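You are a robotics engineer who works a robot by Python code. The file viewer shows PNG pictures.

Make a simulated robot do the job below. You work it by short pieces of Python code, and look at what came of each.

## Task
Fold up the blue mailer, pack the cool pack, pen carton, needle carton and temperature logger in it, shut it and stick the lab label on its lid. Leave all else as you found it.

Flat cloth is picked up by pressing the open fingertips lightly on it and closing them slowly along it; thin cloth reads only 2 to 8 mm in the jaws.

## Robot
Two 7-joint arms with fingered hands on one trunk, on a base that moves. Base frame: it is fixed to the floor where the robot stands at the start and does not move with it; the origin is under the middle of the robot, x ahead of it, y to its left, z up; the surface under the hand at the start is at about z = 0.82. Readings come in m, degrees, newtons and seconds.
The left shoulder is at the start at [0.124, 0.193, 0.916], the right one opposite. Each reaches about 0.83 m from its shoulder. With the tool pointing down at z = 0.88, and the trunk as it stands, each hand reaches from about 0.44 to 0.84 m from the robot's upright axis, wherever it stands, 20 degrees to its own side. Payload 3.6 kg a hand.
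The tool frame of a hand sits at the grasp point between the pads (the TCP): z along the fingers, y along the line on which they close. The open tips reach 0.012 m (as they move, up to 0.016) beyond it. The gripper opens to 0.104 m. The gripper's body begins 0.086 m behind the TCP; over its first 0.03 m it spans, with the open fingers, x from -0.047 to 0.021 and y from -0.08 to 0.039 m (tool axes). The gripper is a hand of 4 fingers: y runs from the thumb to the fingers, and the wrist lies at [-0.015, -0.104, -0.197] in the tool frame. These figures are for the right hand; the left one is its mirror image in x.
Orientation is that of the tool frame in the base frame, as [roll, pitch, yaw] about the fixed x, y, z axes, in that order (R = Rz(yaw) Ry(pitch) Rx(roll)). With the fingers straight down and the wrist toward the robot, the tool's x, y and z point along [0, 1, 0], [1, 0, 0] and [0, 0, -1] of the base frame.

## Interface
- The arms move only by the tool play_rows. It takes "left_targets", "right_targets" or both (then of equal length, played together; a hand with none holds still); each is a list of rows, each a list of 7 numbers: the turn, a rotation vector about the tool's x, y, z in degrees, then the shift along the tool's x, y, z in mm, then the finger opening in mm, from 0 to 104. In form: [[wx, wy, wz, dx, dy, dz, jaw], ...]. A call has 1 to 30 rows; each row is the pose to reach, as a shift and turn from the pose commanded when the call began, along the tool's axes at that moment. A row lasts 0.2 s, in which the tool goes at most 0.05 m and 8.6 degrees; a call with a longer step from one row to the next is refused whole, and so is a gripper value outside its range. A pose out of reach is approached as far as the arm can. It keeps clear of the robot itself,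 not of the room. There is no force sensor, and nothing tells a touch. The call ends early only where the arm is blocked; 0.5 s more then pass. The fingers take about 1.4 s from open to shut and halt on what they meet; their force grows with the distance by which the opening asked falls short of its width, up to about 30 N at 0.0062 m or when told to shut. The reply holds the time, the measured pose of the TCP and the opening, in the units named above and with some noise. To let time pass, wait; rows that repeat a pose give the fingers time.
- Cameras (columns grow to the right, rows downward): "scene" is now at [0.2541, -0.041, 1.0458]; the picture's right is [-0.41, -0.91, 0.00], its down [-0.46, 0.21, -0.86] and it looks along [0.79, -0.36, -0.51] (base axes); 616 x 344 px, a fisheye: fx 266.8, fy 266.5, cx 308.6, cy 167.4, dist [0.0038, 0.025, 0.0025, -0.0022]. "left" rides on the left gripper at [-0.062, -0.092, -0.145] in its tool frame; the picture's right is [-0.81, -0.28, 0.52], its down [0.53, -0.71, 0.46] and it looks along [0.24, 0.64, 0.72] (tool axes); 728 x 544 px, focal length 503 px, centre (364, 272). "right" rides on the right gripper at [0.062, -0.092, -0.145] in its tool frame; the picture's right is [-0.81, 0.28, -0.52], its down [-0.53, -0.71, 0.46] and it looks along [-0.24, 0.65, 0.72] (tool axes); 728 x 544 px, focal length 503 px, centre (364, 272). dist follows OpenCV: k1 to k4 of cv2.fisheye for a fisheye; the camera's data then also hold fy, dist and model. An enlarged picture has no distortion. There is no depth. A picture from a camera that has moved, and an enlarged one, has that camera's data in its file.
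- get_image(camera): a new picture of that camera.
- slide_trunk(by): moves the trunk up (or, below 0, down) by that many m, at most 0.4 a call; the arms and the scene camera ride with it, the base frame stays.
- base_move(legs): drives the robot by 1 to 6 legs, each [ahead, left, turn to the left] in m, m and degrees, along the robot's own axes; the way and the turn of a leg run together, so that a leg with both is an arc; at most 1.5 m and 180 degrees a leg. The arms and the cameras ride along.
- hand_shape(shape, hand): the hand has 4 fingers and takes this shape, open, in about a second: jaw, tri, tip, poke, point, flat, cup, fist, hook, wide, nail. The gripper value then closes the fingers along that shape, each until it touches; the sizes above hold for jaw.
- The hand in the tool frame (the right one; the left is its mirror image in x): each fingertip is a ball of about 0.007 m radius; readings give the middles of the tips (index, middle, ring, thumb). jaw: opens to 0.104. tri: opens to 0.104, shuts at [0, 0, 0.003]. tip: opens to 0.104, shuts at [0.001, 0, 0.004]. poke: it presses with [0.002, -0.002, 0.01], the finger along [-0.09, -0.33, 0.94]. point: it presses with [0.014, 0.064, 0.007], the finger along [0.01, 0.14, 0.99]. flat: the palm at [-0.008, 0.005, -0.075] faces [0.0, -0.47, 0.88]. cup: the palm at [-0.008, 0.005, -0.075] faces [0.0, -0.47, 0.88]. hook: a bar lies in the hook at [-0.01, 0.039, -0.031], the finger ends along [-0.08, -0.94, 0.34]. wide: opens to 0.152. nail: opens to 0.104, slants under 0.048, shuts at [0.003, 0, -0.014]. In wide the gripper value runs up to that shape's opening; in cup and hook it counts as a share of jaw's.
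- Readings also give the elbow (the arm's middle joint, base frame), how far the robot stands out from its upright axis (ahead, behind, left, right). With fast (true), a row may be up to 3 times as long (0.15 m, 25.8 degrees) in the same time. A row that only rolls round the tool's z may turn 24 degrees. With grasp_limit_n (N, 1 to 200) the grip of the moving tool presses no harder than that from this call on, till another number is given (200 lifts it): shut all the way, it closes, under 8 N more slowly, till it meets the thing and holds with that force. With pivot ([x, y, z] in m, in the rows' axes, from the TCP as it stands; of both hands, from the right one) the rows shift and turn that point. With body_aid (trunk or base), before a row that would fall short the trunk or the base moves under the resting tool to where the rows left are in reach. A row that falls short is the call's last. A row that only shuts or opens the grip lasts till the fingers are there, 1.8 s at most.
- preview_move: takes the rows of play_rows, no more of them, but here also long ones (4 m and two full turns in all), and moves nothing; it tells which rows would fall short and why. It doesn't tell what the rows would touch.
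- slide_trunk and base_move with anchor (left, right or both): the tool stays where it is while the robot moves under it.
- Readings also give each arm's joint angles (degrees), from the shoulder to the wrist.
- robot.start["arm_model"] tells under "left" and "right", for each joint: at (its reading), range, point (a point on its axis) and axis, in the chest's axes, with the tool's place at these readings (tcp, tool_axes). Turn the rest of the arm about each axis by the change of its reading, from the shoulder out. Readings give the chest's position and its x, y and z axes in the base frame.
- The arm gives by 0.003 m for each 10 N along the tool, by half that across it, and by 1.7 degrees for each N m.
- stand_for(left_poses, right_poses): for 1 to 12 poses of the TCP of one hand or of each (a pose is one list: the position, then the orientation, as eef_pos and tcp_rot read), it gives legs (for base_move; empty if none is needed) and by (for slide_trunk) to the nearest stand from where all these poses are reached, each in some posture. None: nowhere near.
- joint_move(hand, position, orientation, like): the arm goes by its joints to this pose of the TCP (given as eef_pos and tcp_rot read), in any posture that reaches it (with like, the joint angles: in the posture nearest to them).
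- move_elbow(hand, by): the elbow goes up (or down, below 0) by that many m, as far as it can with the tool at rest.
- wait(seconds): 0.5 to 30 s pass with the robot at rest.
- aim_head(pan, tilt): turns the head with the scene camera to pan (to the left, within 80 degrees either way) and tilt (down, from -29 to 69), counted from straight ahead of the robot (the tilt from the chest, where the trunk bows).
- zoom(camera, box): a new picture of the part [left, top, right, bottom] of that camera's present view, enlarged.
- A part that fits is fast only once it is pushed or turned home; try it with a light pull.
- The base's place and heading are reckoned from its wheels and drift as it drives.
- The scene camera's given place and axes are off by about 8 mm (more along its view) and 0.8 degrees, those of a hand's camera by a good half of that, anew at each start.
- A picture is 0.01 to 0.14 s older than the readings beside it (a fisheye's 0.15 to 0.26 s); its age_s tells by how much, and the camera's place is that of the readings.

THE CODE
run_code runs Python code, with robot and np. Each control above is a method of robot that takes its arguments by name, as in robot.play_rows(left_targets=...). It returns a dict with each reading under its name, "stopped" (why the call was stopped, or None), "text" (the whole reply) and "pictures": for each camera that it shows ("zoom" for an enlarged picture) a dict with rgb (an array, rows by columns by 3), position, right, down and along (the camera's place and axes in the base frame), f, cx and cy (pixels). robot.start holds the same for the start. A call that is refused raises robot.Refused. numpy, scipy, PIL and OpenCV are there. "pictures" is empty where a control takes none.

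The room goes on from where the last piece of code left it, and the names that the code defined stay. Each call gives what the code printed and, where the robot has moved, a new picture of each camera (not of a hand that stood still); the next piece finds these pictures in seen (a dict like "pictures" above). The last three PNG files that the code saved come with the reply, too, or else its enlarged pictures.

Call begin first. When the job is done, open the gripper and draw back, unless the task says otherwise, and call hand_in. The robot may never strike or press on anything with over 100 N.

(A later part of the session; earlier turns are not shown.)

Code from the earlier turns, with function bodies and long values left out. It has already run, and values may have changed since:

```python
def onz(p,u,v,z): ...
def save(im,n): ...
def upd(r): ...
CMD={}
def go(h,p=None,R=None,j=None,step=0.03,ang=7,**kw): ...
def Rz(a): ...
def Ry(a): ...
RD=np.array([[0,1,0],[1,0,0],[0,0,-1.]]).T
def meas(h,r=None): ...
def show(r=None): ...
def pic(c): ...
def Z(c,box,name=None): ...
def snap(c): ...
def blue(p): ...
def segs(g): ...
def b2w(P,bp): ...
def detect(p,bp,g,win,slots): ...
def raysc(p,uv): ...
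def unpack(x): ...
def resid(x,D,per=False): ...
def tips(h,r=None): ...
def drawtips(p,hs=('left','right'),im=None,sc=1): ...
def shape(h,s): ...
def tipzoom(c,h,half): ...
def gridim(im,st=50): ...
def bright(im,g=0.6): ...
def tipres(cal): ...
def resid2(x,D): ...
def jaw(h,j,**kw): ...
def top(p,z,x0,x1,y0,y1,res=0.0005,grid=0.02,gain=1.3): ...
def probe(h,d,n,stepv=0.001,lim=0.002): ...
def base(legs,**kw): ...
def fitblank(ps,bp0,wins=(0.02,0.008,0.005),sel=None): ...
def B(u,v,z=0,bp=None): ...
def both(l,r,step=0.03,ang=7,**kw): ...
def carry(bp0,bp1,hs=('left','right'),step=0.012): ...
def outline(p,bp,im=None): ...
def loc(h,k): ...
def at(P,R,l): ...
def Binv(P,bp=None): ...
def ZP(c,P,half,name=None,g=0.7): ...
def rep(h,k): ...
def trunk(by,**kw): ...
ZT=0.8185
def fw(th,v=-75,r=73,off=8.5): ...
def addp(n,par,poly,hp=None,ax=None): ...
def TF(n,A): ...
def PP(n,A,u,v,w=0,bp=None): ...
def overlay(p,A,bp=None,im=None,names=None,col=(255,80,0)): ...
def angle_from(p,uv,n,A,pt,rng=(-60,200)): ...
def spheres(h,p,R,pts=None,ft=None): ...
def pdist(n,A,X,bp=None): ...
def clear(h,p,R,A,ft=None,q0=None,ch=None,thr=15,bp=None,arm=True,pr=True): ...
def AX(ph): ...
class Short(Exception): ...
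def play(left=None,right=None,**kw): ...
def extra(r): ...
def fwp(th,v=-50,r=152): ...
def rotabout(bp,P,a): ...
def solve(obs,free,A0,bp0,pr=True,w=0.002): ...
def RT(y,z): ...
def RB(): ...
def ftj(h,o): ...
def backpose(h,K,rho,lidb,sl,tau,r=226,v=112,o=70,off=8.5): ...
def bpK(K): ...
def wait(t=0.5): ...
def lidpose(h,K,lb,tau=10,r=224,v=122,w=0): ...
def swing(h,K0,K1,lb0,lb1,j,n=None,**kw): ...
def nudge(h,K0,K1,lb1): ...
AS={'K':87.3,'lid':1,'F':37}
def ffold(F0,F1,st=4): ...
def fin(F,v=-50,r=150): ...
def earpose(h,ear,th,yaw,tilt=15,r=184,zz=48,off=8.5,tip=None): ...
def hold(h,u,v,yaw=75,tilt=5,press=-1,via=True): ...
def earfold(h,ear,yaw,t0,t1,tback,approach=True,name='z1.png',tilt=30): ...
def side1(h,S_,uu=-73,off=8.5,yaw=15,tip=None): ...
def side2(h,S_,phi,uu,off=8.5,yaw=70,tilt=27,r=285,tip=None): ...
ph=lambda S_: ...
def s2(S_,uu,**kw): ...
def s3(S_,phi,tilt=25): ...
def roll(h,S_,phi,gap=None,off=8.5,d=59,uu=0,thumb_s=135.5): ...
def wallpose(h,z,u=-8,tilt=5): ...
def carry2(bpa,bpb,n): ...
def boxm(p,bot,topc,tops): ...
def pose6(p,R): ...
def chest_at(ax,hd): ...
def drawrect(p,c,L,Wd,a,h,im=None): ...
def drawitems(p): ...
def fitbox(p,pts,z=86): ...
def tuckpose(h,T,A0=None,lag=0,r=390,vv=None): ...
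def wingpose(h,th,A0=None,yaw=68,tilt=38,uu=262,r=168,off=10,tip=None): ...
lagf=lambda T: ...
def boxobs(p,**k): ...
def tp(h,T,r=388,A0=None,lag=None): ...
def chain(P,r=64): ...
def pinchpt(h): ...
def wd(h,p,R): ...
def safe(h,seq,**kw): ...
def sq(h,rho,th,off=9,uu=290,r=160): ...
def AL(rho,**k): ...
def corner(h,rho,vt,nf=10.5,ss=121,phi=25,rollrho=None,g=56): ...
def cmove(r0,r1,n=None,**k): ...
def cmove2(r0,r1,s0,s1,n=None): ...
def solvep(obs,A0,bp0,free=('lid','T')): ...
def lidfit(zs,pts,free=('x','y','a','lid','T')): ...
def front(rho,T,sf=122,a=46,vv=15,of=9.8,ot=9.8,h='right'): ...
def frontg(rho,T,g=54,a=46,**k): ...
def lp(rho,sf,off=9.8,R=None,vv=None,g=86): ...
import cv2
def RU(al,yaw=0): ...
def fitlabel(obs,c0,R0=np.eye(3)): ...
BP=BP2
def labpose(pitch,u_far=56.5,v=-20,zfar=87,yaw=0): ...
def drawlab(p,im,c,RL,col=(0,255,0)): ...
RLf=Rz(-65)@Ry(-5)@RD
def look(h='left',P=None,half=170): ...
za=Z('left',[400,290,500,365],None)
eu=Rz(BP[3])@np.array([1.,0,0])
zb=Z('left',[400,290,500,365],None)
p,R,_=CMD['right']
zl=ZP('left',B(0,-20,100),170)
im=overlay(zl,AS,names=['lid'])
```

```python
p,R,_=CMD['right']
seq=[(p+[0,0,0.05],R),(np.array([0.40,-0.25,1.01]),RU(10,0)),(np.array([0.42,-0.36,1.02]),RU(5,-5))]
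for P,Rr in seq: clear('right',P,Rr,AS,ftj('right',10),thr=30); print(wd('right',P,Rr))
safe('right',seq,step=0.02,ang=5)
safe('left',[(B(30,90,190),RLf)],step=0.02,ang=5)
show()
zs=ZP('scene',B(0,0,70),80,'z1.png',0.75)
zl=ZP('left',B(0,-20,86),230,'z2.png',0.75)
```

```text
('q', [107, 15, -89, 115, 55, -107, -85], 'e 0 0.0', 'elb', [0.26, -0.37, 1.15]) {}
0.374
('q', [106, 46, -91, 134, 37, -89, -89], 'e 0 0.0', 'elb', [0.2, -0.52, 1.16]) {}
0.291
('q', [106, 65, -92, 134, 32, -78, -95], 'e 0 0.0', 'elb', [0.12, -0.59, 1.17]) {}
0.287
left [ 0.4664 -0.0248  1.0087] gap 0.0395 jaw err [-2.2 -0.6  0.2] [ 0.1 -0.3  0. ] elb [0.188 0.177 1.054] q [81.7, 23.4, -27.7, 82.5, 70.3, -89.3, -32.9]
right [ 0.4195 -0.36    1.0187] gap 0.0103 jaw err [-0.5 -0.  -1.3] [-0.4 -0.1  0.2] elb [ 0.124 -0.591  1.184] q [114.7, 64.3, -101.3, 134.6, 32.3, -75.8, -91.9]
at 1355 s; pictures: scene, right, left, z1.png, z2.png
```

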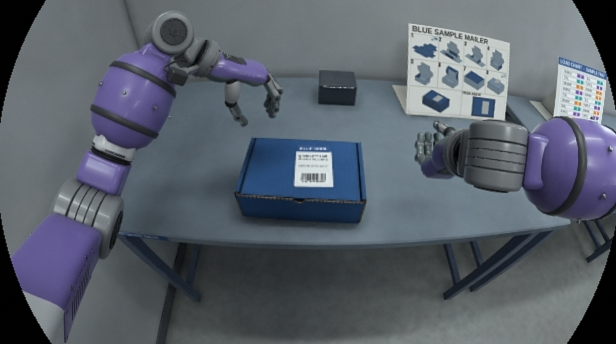

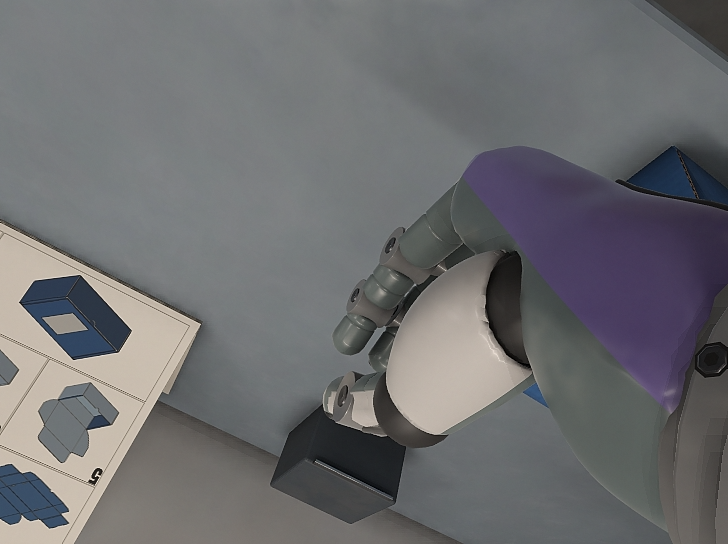

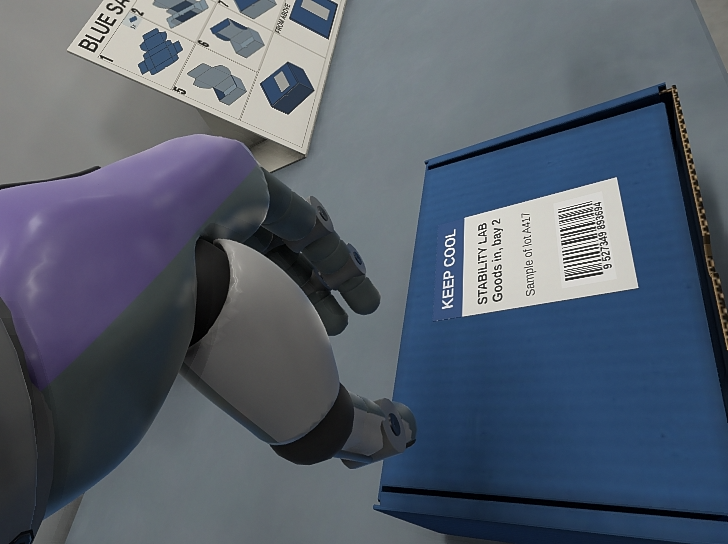

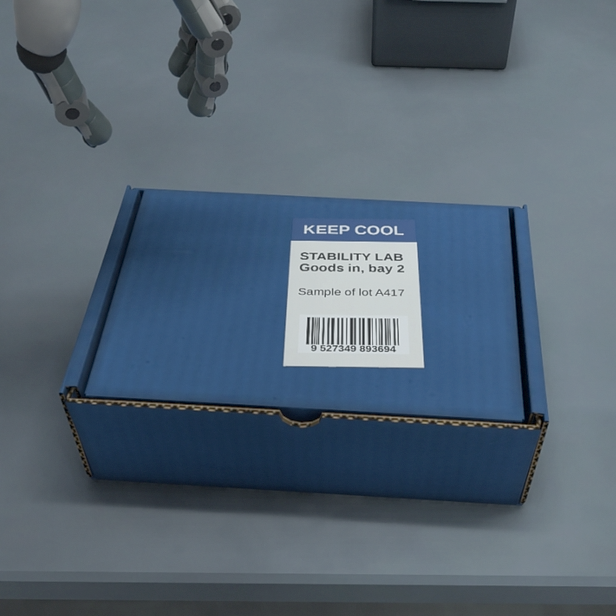

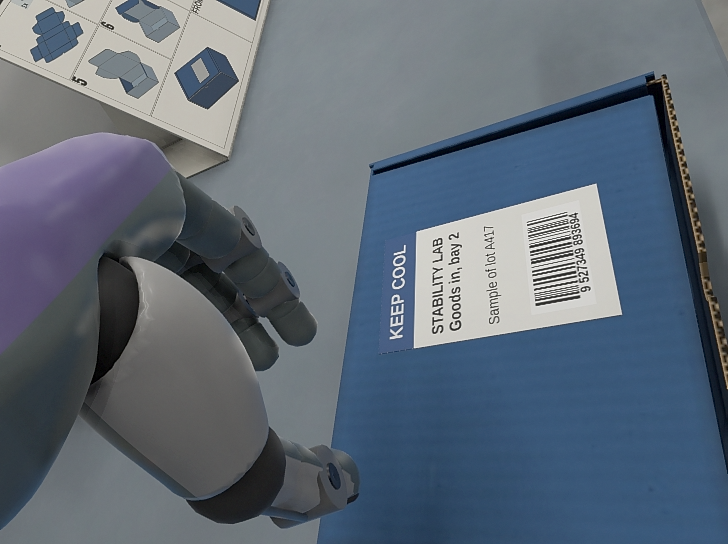

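```python
lid=np.array([(85,395),(524,420),(510,207),(143,189)],float) # FL,FR,RR,RL
lab=np.array([(283,366),(425,368),(415,222),(292,218)],float)
Pl=np.array([Binv(onz(zs,*q,ZT+0.086)) for q in lid]); Pb=np.array([Binv(onz(zs,*q,ZT+0.086)) for q in lab])
print(Pl.round(1)); print(Pb.round(1))
d=Pb.mean(0)-Pl.mean(0); print('offset',d.round(1))
def ang(P): 
    eu_=(P[2]+P[3]-P[0]-P[1])/2; ev=(P[0]+P[3]-P[1]-P[2])/2
    return np.degrees(np.arctan2(eu_[1],eu_[0])).round(1),(np.degrees(np.arctan2(ev[1],ev[0]))-90).round(1)
print(ang(Pl),ang(Pb))
zc=Z('scene',[465,88,505,122],'z1.png')
```

```text
[[ -84.1  112.8   86. ]
 [ -83.5 -114.9   86. ]
 [  78.8 -116.5   86. ]
 [  78.7  115.7   86. ]]
[[-57.4  11.8  86. ]
 [-53.3 -64.1  86. ]
 [ 60.7 -57.4  86. ]
 [ 58.8  18.5  86. ]]
offset [  4.7 -22.1   0. ]
(np.float64(0.2), np.float64(0.1)) (np.float64(3.4), np.float64(2.3))
at 1355 s; pictures: z1.png
```

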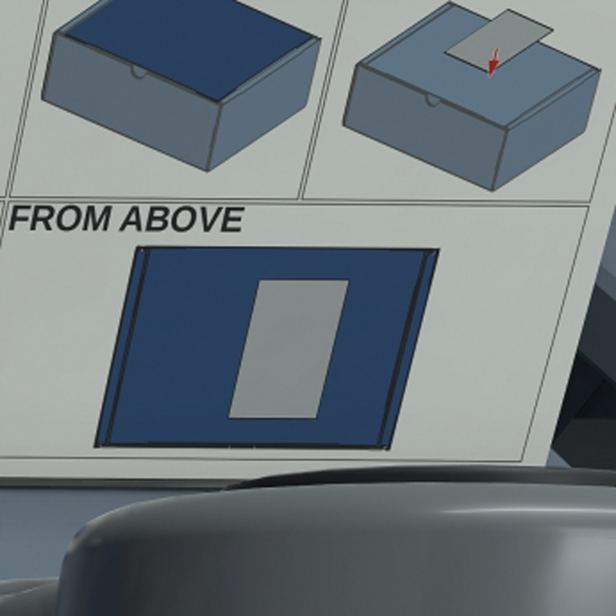

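```python
LCn=Pb.mean(0); print(LCn)
RLp=Rz(-65)@RD
jaw('left',4)
safe('left',[(B(LCn[0],LCn[1],130),RLp),(B(LCn[0],LCn[1],104),RLp)],step=0.015,ang=5)
for z in (100,98,96,94,92):
    go('left',B(LCn[0],LCn[1],z),RLp,step=0.003)
    p,R=meas('left'); print(z,Binv(p).round(1),Binv(tips('left'))[:,2].round(1))
    if Binv(p)[2]-z>3.5: break
wait(1.0)
p,R=meas('left'); print(z,Binv(p).round(1),Binv(tips('left'))[:,2].round(1))
zs=ZP('scene',B(0,0,70),80,'z1.png',0.75)
zl=ZP('left',B(0,-20,86),150,'z2.png',0.75)
```

```text
[  2.1862 -22.7798  86.    ]
100 [  1.1 -22.6 101. ] [ 97.3  96.2 101.5  97.5]
98 [  2.2 -22.3  98.4] [94.7 93.6 98.9 94.9]
96 [  2.2 -22.5  98. ] [94.3 93.3 98.6 94.5]
94 [  2.4 -23.5  95.4] [91.9 90.6 95.9 92.9]
92 [  2.5 -23.9  95.3] [91.9 90.6 95.9 92.8]
92 [  1.  -24.1  97.9] [94.5 93.9 98.5 95.4]
at 1363 s; pictures: scene, left, z1.png, z2.png
```

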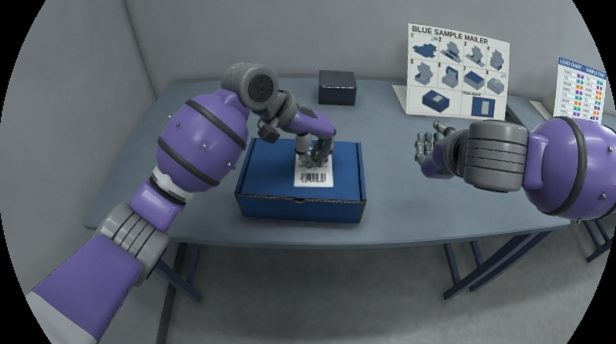

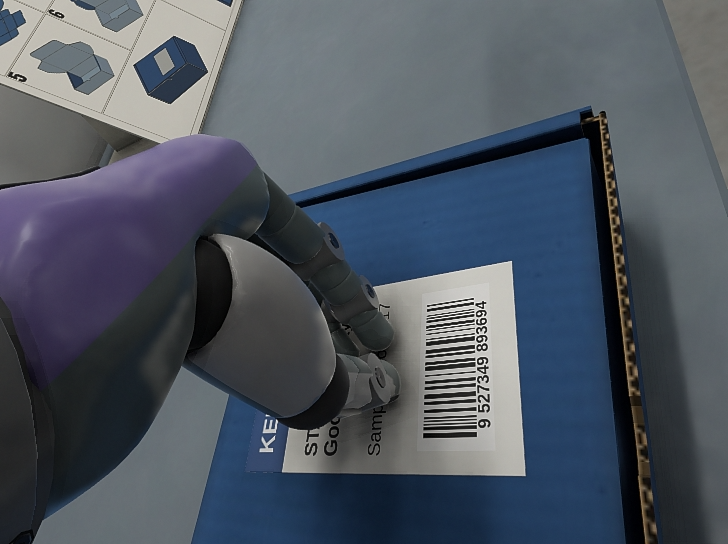

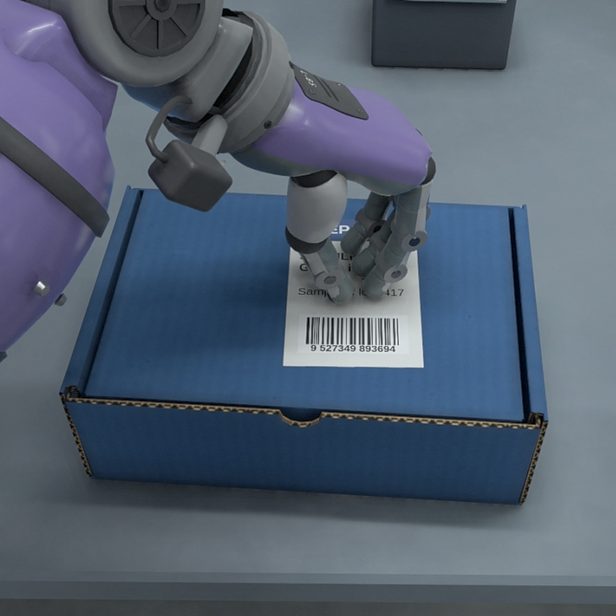

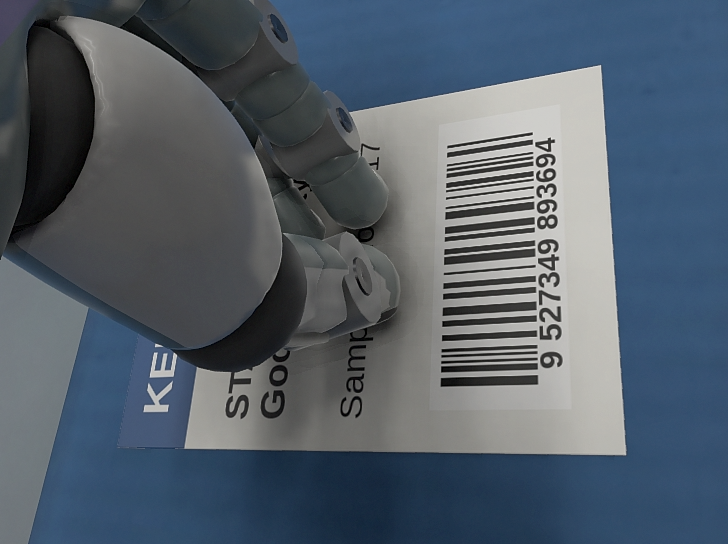

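```python
def labpt(a,b): 
    q=LCn[:2]+Rz(2.8)[:2,:2]@np.array([a,b]); return q
def press(a,b,dz=0):
    u,v=labpt(a,b); zc_=96.5+u*0.02
    cur=CMD['left'][0]; ub=Binv(cur)
    go('left',B(ub[0],ub[1],107),RLp,step=0.008)
    go('left',B(u,v,107),RLp,step=0.02)
    go('left',B(u,v,zc_+2),RLp,step=0.005)
    go('left',B(u,v,zc_-4+dz),RLp,step=0.002)
    wait(0.8)
    p,R=meas('left'); print((a,b),Binv(p).round(1),'cmd z',round(zc_-4+dz,1),Binv(tips('left'))[:,2].round(1))
for a,b in [(40,0),(40,24),(40,-21),(0,-21),(0,24),(-42,24),(-42,0),(-42,-21)]:
    press(a,b)
ub=Binv(CMD['left'][0])
go('left',B(ub[0],ub[1],125),RLp,step=0.008)
safe('left',[(B(30,90,190),RLf)],step=0.02,ang=5)
zs=ZP('scene',B(0,0,70),80,'z1.png',0.75)
zl=ZP('left',B(0,-20,86),150,'z2.png',0.75)
```

```text
(40, 0) [ 41.2 -20.9  98.8] cmd z 93.3 [95.4 95.  99.4 96.3]
(40, 24) [39.6  3.1 99.8] cmd z 93.3 [ 96.1  96.7 100.4  97.2]
(40, -21) [ 43.  -40.9  98.5] cmd z 93.4 [94.8 95.4 99.1 95.9]
(0, -21) [  3.7 -45.7  96.9] cmd z 92.6 [93.2 93.9 97.5 94.6]
(0, 24) [-0.3  0.4 97.7] cmd z 92.5 [94.  94.7 98.3 93.8]
(-42, 24) [-42.   -1.6  95. ] cmd z 91.7 [91.3 92.  95.6 91.8]
(-42, 0) [-41.6 -25.   95.1] cmd z 91.7 [91.4 92.1 95.7 91.9]
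(-42, -21) [-39.  -46.8  95.4] cmd z 91.7 [91.7 92.4 96.  92.4]
at 1402 s; pictures: scene, left, z1.png, z2.png
```

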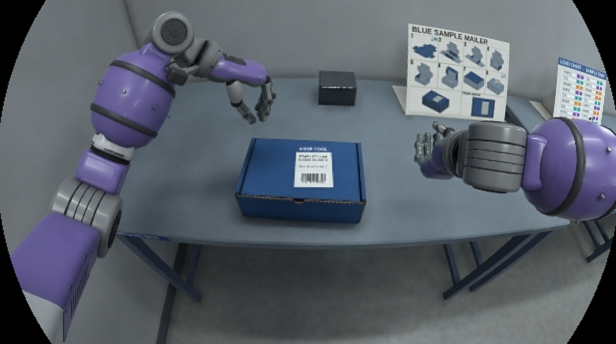

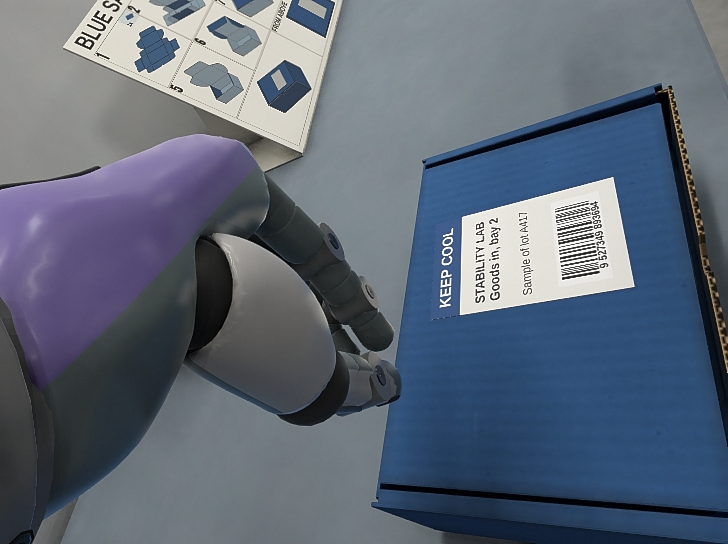

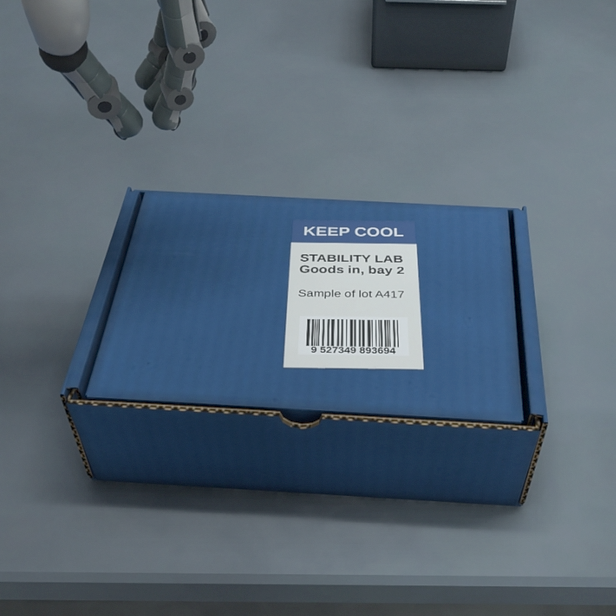

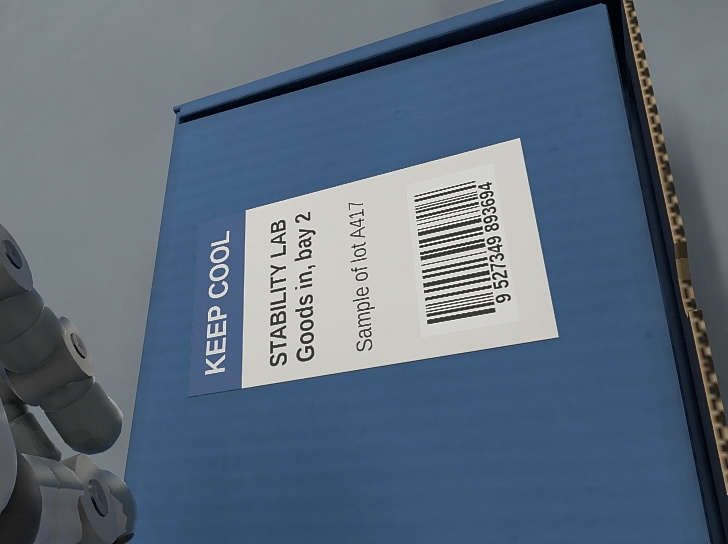

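```python
ZP('scene',B(-80,118,70),26,'z1.png',0.6)
ZP('scene',B(-80,-118,70),26,'z2.png',0.6)
ZP('left',B(-57,-22,86),70,'z3.png',0.7)
```

```text
at 1402 s; pictures: z1.png, z2.png, z3.png
```

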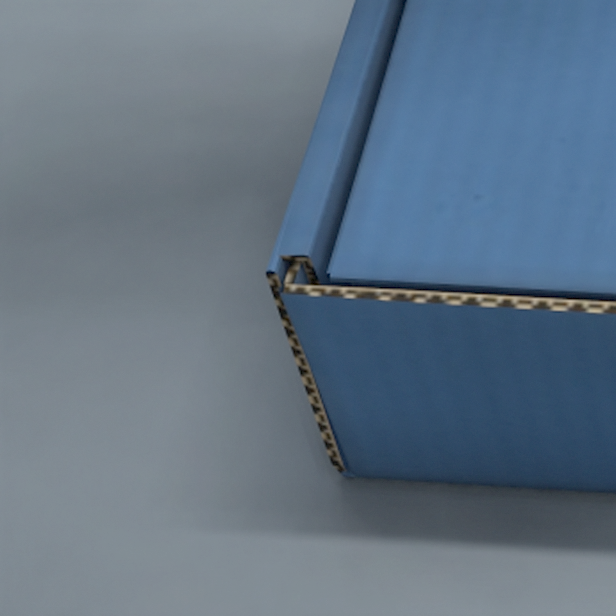

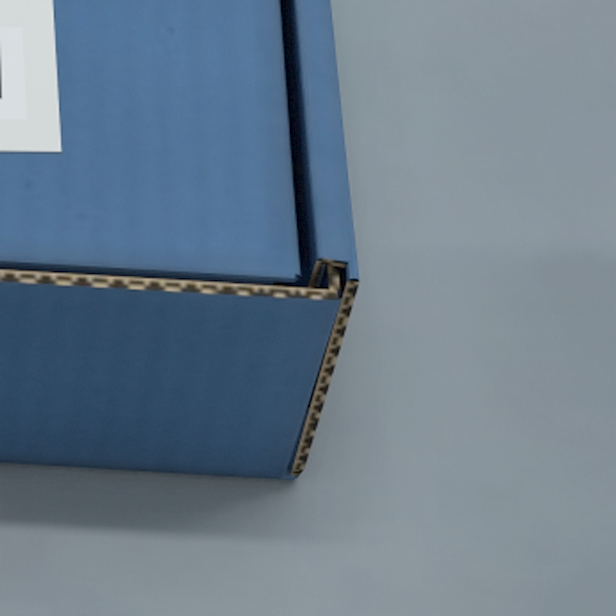

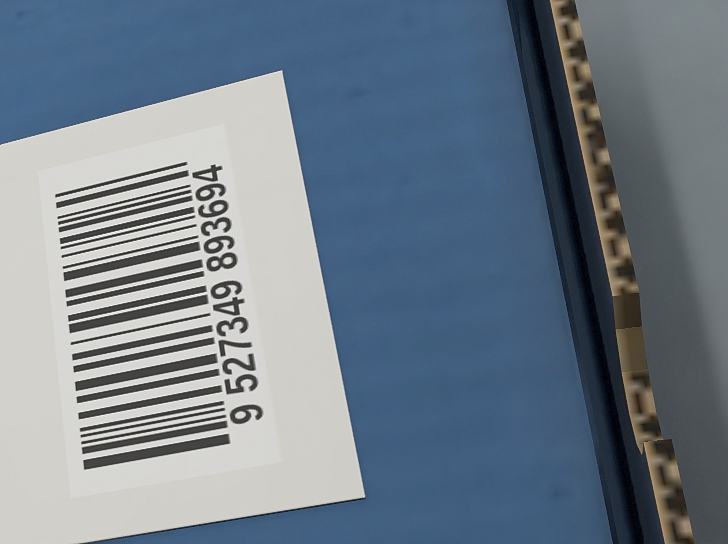

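```python
safe('left',[(B(25,0,125),RLp)],step=0.02,ang=5)
for a,b in [(49,27),(20,26),(20,0),(20,-24),(46,-25),(-21,-24),(-21,0),(-21,26),(-49,28),(-48,-26)]:
    press(a,b,dz=0.8)
ub=Binv(CMD['left'][0])
go('left',B(ub[0],ub[1],125),RLp,step=0.008)
safe('left',[(B(30,90,190),RLf)],step=0.02,ang=5)
zs=ZP('scene',B(0,0,70),80,'z1.png',0.75)
zl=ZP('left',B(0,-20,86),150,'z2.png',0.75)
```

```text
(49, 27) [48.4  7.6 99. ] cmd z 94.3 [94.9 95.5 99.7 95.1]
(20, 26) [19.9  4.7 98.3] cmd z 93.7 [93.9 94.8 99.  94.5]
(20, 0) [ 20.6 -21.8  97. ] cmd z 93.7 [92.6 93.5 97.6 93.5]
(20, -24) [ 21.9 -46.4  97.9] cmd z 93.8 [94.1 93.6 98.7 95.1]
(46, -25) [ 49.1 -46.4 100.3] cmd z 94.3 [ 96.2  95.9 100.9  97.6]
(-21, -24) [-16.8 -49.7  97.1] cmd z 92.9 [93.  92.6 97.6 94.4]
(-21, 0) [-20.4 -23.6  97.4] cmd z 92.9 [92.8 92.9 97.9 94.7]
(-21, 26) [-19.8   1.5  95.4] cmd z 92.9 [91.1 91.6 96.  92.7]
(-49, 28) [-47.1   0.8  94.8] cmd z 92.3 [91.4 91.1 95.4 92. ]
(-48, -26) [-45.3 -51.4  95.3] cmd z 92.4 [91.4 91.4 95.9 92.4]
at 1450 s; pictures: scene, z1.png, z2.png
```

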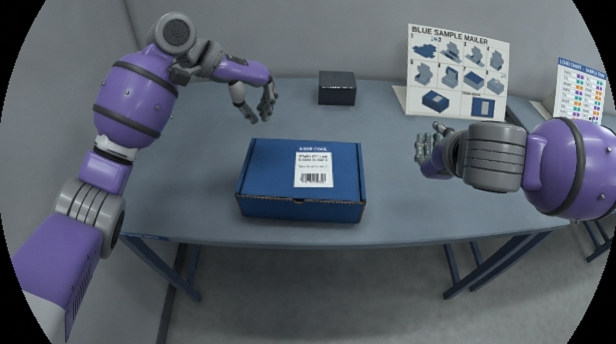

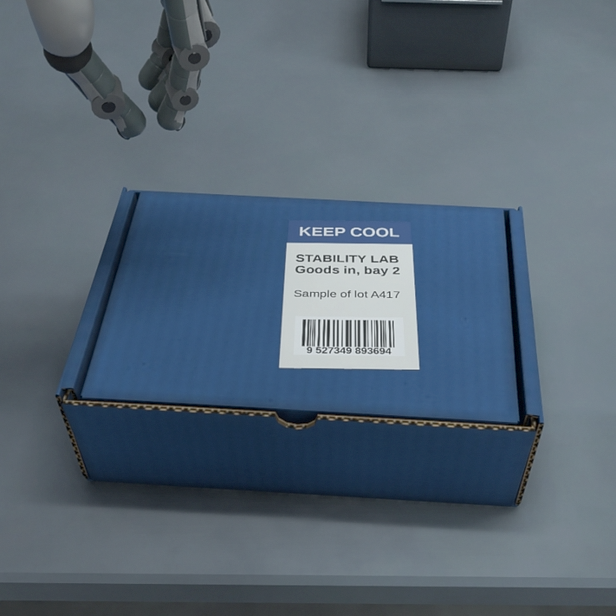

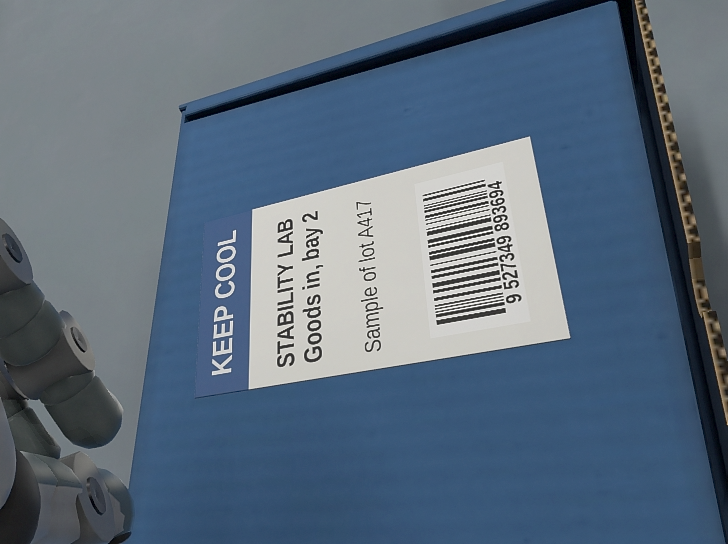

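```python
safe('left',[(np.array([0.385,0.15,1.04]),Rz(-50)@Ry(-15)@RD)],step=0.025,ang=5)
jaw('left',104)
p,R,_=CMD['right']
safe('right',[(p+[0,-0.01,0.03],R)],step=0.02,ang=5)
jaw('right',104)
wait(8)
show()
upd(robot.aim_head(pan=-45,tilt=40)); a=pic('scene'); save(cv2.resize(bright(a['rgb'],0.8),None,fx=1.8,fy=1.8,interpolation=cv2.INTER_CUBIC),'z1.png')
upd(robot.aim_head(pan=0,tilt=48)); zs=ZP('scene',B(0,0,70),80,'z2.png',0.75)
```

```text
left [0.384  0.1488 1.0411] gap 0.096 jaw err [-1.  -1.2  1.1] [ 0.1 -0.1  0.1] elb [0.063 0.293 1.034] q [56.8, 47.6, 0.4, 102.8, 85.3, -85.8, -30.0]
right [ 0.4198 -0.3705  1.0495] gap 0.0961 jaw err [-0.2 -0.5 -0.5] [-0.4 -0.1  0.1] elb [ 0.114 -0.6    1.199] q [117.9, 66.8, -98.8, 135.3, 37.8, -76.1, -95.9]
at 1476 s; pictures: scene, right, left, z1.png, z2.png
```

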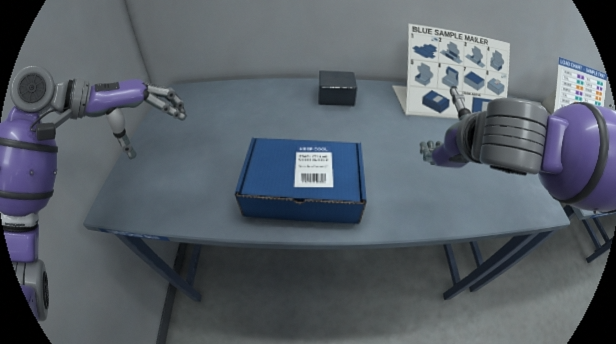

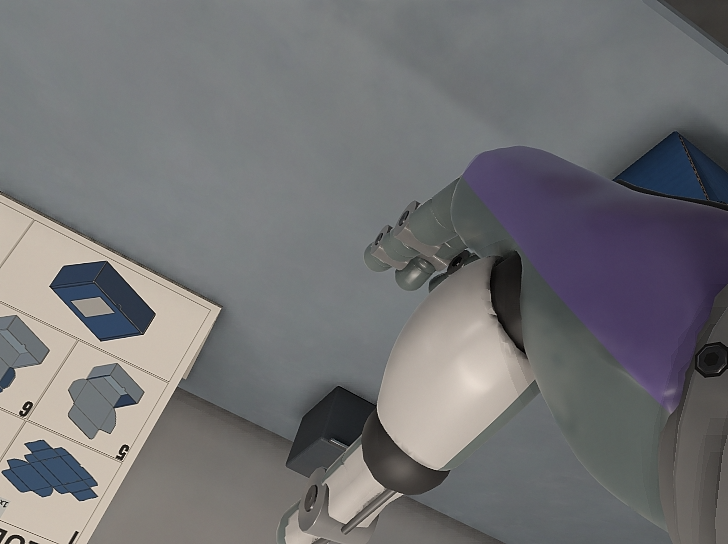

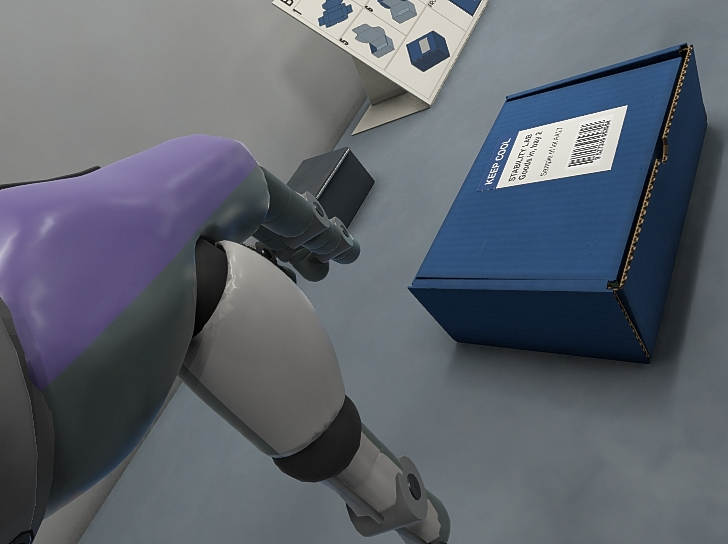

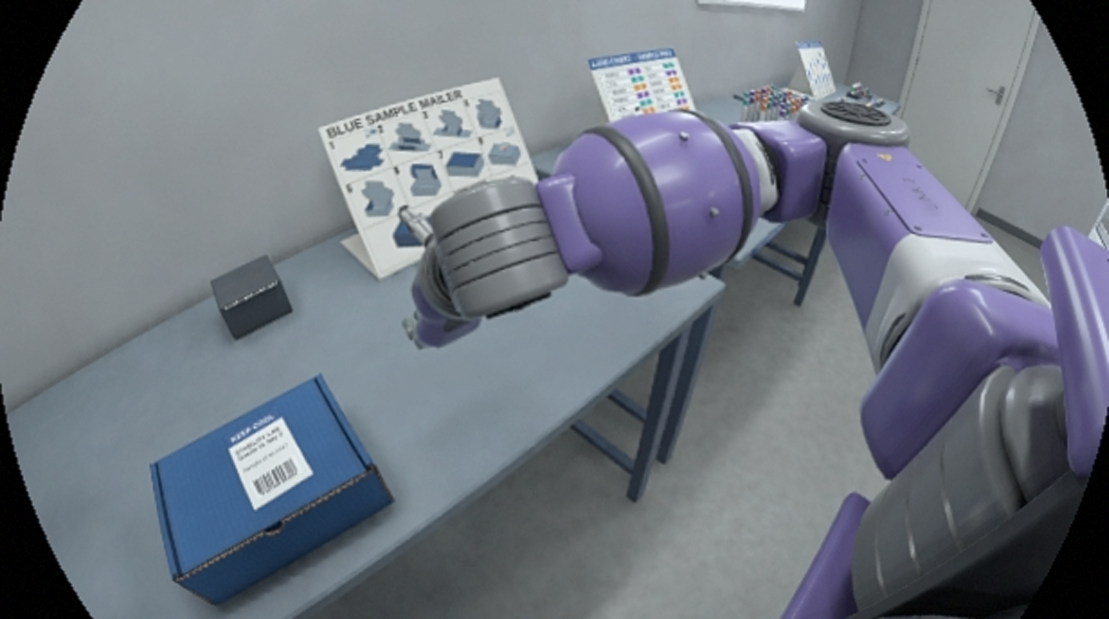

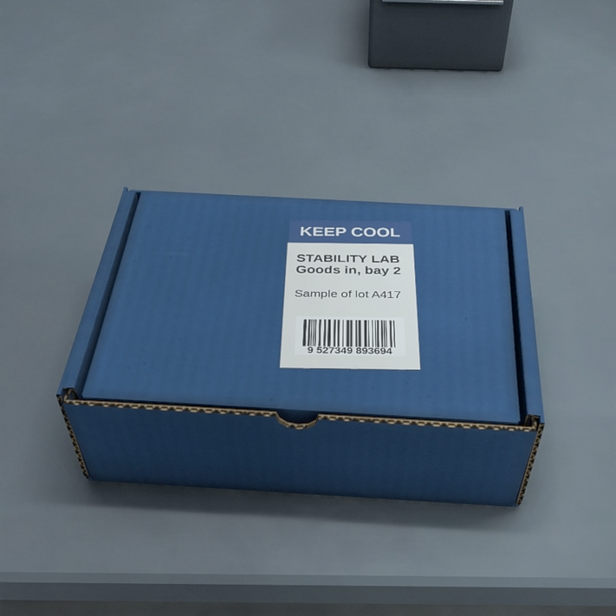

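Request:
hand_in()

```text
Handed in.
```

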